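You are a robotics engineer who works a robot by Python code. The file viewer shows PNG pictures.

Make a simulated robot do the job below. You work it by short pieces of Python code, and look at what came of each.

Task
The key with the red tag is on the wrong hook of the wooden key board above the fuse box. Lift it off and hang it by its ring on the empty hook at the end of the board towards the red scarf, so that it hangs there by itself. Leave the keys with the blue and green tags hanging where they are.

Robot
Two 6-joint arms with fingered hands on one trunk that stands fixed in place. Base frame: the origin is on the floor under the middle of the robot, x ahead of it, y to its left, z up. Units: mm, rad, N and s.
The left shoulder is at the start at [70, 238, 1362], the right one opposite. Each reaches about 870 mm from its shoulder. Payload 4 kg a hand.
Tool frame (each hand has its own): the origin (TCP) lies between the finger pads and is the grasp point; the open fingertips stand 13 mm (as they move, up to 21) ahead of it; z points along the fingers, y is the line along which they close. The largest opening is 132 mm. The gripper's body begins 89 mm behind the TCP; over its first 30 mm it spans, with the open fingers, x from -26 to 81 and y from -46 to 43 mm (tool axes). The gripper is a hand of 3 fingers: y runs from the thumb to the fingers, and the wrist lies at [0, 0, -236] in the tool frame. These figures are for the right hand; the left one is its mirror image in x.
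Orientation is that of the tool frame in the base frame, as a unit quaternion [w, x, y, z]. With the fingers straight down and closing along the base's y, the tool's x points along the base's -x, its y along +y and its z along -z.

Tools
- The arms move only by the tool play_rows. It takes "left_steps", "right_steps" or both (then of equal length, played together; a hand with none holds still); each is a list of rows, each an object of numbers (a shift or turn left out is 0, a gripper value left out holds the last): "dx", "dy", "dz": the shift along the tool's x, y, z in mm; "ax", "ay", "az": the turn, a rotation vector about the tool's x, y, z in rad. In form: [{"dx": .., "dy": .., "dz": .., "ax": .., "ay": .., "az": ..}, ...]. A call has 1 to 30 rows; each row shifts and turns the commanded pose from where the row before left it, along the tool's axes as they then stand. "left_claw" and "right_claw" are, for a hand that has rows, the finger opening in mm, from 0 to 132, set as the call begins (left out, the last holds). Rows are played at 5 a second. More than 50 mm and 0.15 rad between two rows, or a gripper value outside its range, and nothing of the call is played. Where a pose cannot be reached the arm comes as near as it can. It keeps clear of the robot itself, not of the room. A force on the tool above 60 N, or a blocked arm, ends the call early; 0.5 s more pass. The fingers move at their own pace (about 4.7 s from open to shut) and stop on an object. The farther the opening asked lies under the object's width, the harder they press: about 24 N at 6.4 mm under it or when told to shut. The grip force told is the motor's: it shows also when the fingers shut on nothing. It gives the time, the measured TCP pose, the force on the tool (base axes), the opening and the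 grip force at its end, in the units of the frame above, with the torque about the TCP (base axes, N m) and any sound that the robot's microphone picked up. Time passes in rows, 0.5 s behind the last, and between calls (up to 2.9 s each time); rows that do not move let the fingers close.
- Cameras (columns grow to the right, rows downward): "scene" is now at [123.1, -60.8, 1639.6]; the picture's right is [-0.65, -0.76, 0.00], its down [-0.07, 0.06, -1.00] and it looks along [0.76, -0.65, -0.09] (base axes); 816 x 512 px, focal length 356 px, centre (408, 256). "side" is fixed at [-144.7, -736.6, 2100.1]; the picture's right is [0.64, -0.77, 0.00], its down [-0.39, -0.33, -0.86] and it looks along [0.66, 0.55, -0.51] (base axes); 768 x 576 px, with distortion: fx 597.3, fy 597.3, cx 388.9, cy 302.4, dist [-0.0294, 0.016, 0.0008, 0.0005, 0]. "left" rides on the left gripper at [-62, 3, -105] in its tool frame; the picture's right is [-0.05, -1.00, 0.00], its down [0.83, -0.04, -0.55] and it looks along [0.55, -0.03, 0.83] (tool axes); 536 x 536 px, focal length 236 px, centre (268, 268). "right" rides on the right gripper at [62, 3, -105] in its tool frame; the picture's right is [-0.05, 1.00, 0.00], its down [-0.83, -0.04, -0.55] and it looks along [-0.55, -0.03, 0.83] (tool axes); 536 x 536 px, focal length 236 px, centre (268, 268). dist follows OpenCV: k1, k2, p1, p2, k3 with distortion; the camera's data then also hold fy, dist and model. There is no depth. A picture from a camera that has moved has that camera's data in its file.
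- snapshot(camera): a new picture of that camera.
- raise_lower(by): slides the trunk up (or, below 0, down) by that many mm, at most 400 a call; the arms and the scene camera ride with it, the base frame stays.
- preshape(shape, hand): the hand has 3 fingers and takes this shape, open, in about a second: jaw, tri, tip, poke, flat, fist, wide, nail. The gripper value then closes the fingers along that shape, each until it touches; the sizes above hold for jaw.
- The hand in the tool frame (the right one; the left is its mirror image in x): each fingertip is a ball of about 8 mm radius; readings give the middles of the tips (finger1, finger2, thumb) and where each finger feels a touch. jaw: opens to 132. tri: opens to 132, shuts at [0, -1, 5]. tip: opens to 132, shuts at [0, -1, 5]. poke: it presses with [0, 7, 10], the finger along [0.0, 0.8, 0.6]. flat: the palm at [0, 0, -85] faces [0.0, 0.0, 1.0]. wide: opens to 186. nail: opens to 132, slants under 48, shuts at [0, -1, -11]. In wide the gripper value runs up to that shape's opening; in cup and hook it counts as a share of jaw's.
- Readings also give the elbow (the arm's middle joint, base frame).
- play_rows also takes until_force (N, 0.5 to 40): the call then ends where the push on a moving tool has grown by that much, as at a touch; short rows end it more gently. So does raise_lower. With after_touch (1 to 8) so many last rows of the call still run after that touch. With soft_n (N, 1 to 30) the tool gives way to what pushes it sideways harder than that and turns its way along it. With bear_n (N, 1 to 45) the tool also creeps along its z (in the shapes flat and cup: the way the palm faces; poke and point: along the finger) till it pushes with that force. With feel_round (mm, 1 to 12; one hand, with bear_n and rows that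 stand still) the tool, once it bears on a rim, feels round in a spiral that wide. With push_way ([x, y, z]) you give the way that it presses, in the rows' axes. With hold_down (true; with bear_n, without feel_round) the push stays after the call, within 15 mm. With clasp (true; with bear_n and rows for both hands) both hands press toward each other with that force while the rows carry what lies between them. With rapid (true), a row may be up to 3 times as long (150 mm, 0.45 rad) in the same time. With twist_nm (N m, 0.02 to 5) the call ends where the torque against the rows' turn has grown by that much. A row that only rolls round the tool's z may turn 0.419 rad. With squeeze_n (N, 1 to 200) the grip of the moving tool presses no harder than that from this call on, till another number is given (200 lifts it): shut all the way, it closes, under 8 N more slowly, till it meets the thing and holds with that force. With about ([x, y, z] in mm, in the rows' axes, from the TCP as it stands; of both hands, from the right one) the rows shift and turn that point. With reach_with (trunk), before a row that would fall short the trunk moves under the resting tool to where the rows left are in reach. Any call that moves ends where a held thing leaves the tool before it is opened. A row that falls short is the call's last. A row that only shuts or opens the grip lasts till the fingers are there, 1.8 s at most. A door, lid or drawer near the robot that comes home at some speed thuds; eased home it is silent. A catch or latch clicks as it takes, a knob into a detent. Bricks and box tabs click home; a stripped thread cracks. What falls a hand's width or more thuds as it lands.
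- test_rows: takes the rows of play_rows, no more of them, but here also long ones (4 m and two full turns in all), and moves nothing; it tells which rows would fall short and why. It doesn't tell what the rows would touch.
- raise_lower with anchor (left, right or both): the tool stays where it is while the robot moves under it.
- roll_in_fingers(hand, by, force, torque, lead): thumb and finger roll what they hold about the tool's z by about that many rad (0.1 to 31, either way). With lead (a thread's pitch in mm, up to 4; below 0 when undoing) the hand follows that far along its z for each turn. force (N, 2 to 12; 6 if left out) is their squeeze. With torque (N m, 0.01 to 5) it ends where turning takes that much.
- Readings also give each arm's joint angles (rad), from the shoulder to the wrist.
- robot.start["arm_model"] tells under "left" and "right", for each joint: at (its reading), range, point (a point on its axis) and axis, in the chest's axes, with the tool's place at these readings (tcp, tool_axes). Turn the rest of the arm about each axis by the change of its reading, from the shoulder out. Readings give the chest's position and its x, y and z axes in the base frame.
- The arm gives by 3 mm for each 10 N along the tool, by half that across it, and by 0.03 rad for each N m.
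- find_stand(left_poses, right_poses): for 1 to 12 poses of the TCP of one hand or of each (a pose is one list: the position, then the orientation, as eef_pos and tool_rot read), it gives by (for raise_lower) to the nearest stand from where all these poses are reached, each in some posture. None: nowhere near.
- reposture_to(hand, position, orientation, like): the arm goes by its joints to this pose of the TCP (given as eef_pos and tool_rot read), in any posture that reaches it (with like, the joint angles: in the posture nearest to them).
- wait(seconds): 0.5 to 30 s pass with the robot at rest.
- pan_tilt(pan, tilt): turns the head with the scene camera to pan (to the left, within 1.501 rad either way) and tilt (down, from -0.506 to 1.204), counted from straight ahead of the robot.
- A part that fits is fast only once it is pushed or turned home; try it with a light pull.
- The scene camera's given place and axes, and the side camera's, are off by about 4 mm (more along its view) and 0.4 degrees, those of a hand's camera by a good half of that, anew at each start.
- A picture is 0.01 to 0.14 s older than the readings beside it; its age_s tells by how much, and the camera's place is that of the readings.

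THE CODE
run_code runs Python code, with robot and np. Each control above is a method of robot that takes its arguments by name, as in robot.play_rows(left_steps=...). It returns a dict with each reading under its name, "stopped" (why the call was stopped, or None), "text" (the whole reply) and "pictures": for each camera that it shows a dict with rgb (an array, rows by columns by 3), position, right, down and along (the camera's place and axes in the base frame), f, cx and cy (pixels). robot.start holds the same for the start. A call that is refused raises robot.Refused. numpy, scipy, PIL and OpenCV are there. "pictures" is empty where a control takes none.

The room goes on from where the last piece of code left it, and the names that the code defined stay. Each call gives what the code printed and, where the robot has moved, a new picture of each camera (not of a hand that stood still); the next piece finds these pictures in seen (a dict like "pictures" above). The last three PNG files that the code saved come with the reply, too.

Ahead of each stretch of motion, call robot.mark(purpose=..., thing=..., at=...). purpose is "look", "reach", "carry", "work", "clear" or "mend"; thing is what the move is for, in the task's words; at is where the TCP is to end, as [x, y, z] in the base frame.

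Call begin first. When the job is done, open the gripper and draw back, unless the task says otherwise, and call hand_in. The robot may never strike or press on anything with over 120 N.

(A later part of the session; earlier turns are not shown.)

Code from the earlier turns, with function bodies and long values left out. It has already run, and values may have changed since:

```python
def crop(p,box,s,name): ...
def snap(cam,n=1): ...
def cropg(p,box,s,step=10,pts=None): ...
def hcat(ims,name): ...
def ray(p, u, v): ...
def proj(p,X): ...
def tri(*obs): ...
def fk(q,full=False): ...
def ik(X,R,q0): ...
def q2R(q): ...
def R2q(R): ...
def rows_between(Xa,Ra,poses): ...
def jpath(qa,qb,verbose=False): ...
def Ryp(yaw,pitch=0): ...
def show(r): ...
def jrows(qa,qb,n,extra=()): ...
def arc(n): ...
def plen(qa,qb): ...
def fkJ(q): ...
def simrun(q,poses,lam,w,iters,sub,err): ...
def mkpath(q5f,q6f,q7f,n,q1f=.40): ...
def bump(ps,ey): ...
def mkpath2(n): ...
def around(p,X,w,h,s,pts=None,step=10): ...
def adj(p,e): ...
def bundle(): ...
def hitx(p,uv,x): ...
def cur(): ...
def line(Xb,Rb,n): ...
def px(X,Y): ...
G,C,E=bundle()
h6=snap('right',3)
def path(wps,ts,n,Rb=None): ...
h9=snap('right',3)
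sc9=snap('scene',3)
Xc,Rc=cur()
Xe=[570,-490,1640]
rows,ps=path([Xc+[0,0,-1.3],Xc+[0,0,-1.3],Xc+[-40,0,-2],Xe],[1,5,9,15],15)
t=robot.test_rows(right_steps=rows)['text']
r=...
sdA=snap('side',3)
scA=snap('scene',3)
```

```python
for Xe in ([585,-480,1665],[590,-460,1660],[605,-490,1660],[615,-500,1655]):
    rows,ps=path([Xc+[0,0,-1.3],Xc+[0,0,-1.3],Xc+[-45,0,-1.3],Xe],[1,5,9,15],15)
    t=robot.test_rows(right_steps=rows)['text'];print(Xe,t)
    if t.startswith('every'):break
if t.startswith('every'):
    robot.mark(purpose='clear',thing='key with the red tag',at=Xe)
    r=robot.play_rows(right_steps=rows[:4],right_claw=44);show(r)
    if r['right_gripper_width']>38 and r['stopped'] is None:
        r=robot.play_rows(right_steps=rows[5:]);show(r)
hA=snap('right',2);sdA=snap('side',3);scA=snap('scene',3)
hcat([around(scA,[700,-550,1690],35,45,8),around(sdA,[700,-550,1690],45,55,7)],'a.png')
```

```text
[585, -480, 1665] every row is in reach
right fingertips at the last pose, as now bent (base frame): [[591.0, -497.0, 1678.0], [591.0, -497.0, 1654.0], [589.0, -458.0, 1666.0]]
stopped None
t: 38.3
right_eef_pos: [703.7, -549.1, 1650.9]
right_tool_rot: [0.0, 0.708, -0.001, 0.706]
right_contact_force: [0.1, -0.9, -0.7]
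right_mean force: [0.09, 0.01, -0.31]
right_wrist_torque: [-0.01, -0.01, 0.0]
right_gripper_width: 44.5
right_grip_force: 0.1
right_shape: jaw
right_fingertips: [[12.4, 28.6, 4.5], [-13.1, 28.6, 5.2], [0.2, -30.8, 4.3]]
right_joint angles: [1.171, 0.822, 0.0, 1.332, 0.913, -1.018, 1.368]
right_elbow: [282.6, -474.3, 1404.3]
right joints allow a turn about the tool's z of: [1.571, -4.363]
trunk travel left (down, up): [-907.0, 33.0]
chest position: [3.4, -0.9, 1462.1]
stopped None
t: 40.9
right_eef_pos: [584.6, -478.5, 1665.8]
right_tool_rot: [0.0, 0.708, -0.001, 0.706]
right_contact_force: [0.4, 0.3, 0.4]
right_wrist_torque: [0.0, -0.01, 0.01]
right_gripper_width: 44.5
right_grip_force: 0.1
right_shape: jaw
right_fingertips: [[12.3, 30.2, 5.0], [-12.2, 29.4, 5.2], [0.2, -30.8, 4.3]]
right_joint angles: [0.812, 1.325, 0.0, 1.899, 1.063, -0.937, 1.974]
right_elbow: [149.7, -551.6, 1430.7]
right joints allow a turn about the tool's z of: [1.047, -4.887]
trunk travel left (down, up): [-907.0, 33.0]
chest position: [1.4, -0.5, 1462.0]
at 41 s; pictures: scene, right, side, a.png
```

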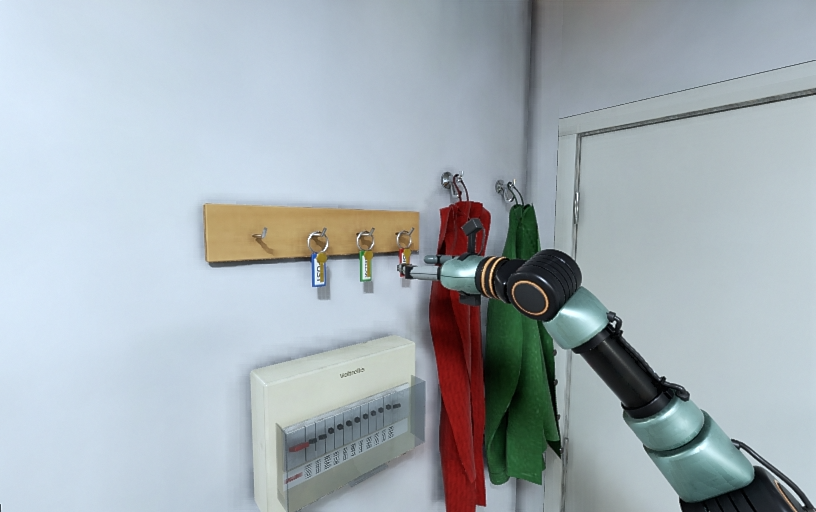

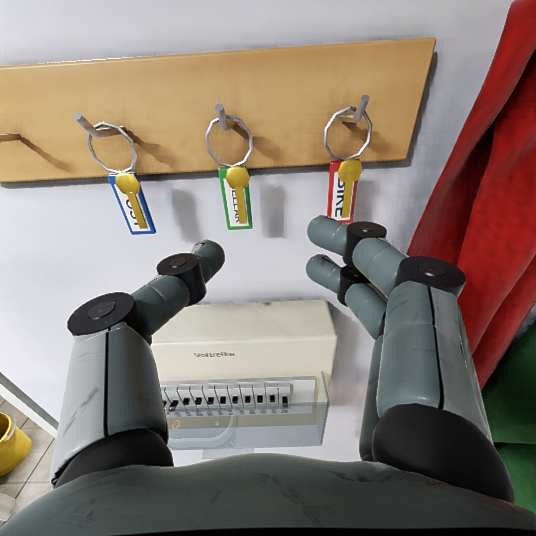

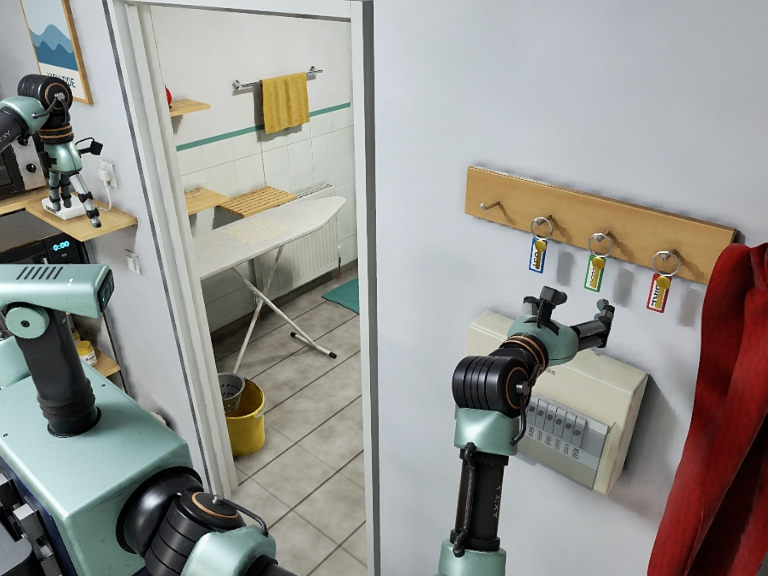

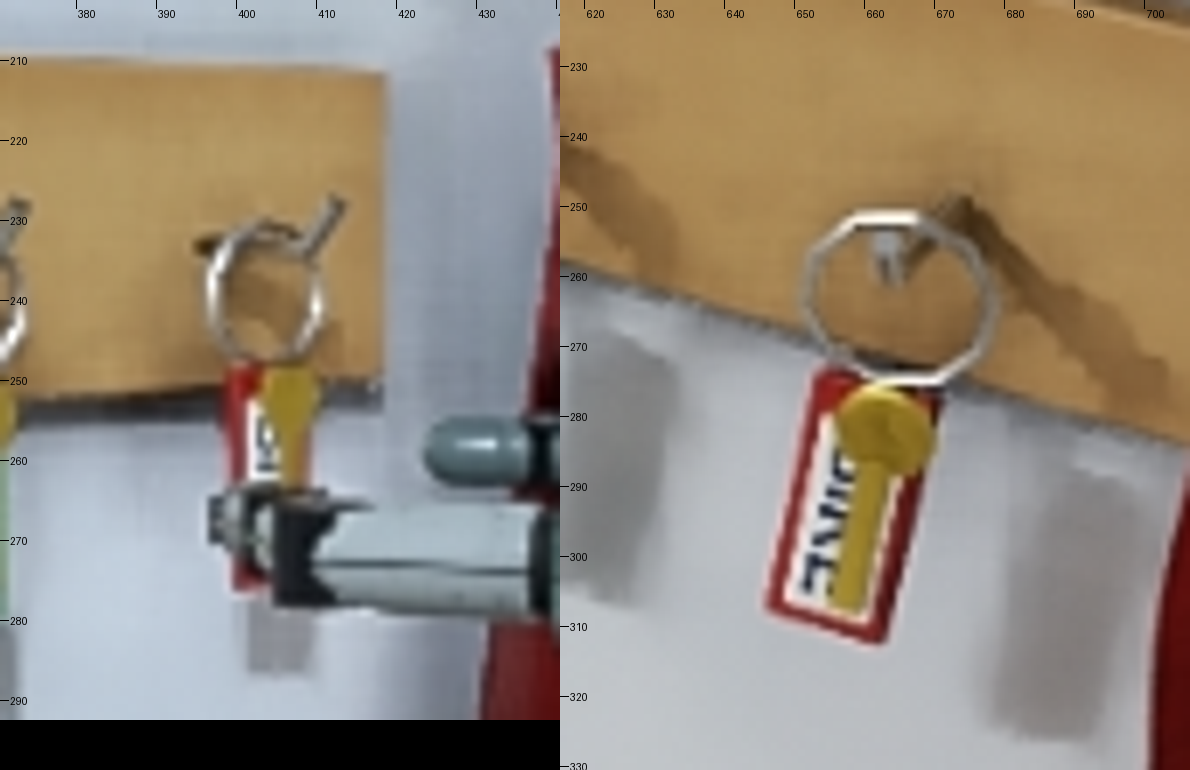

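Request:
hand_in()

```text
Handed in.
```

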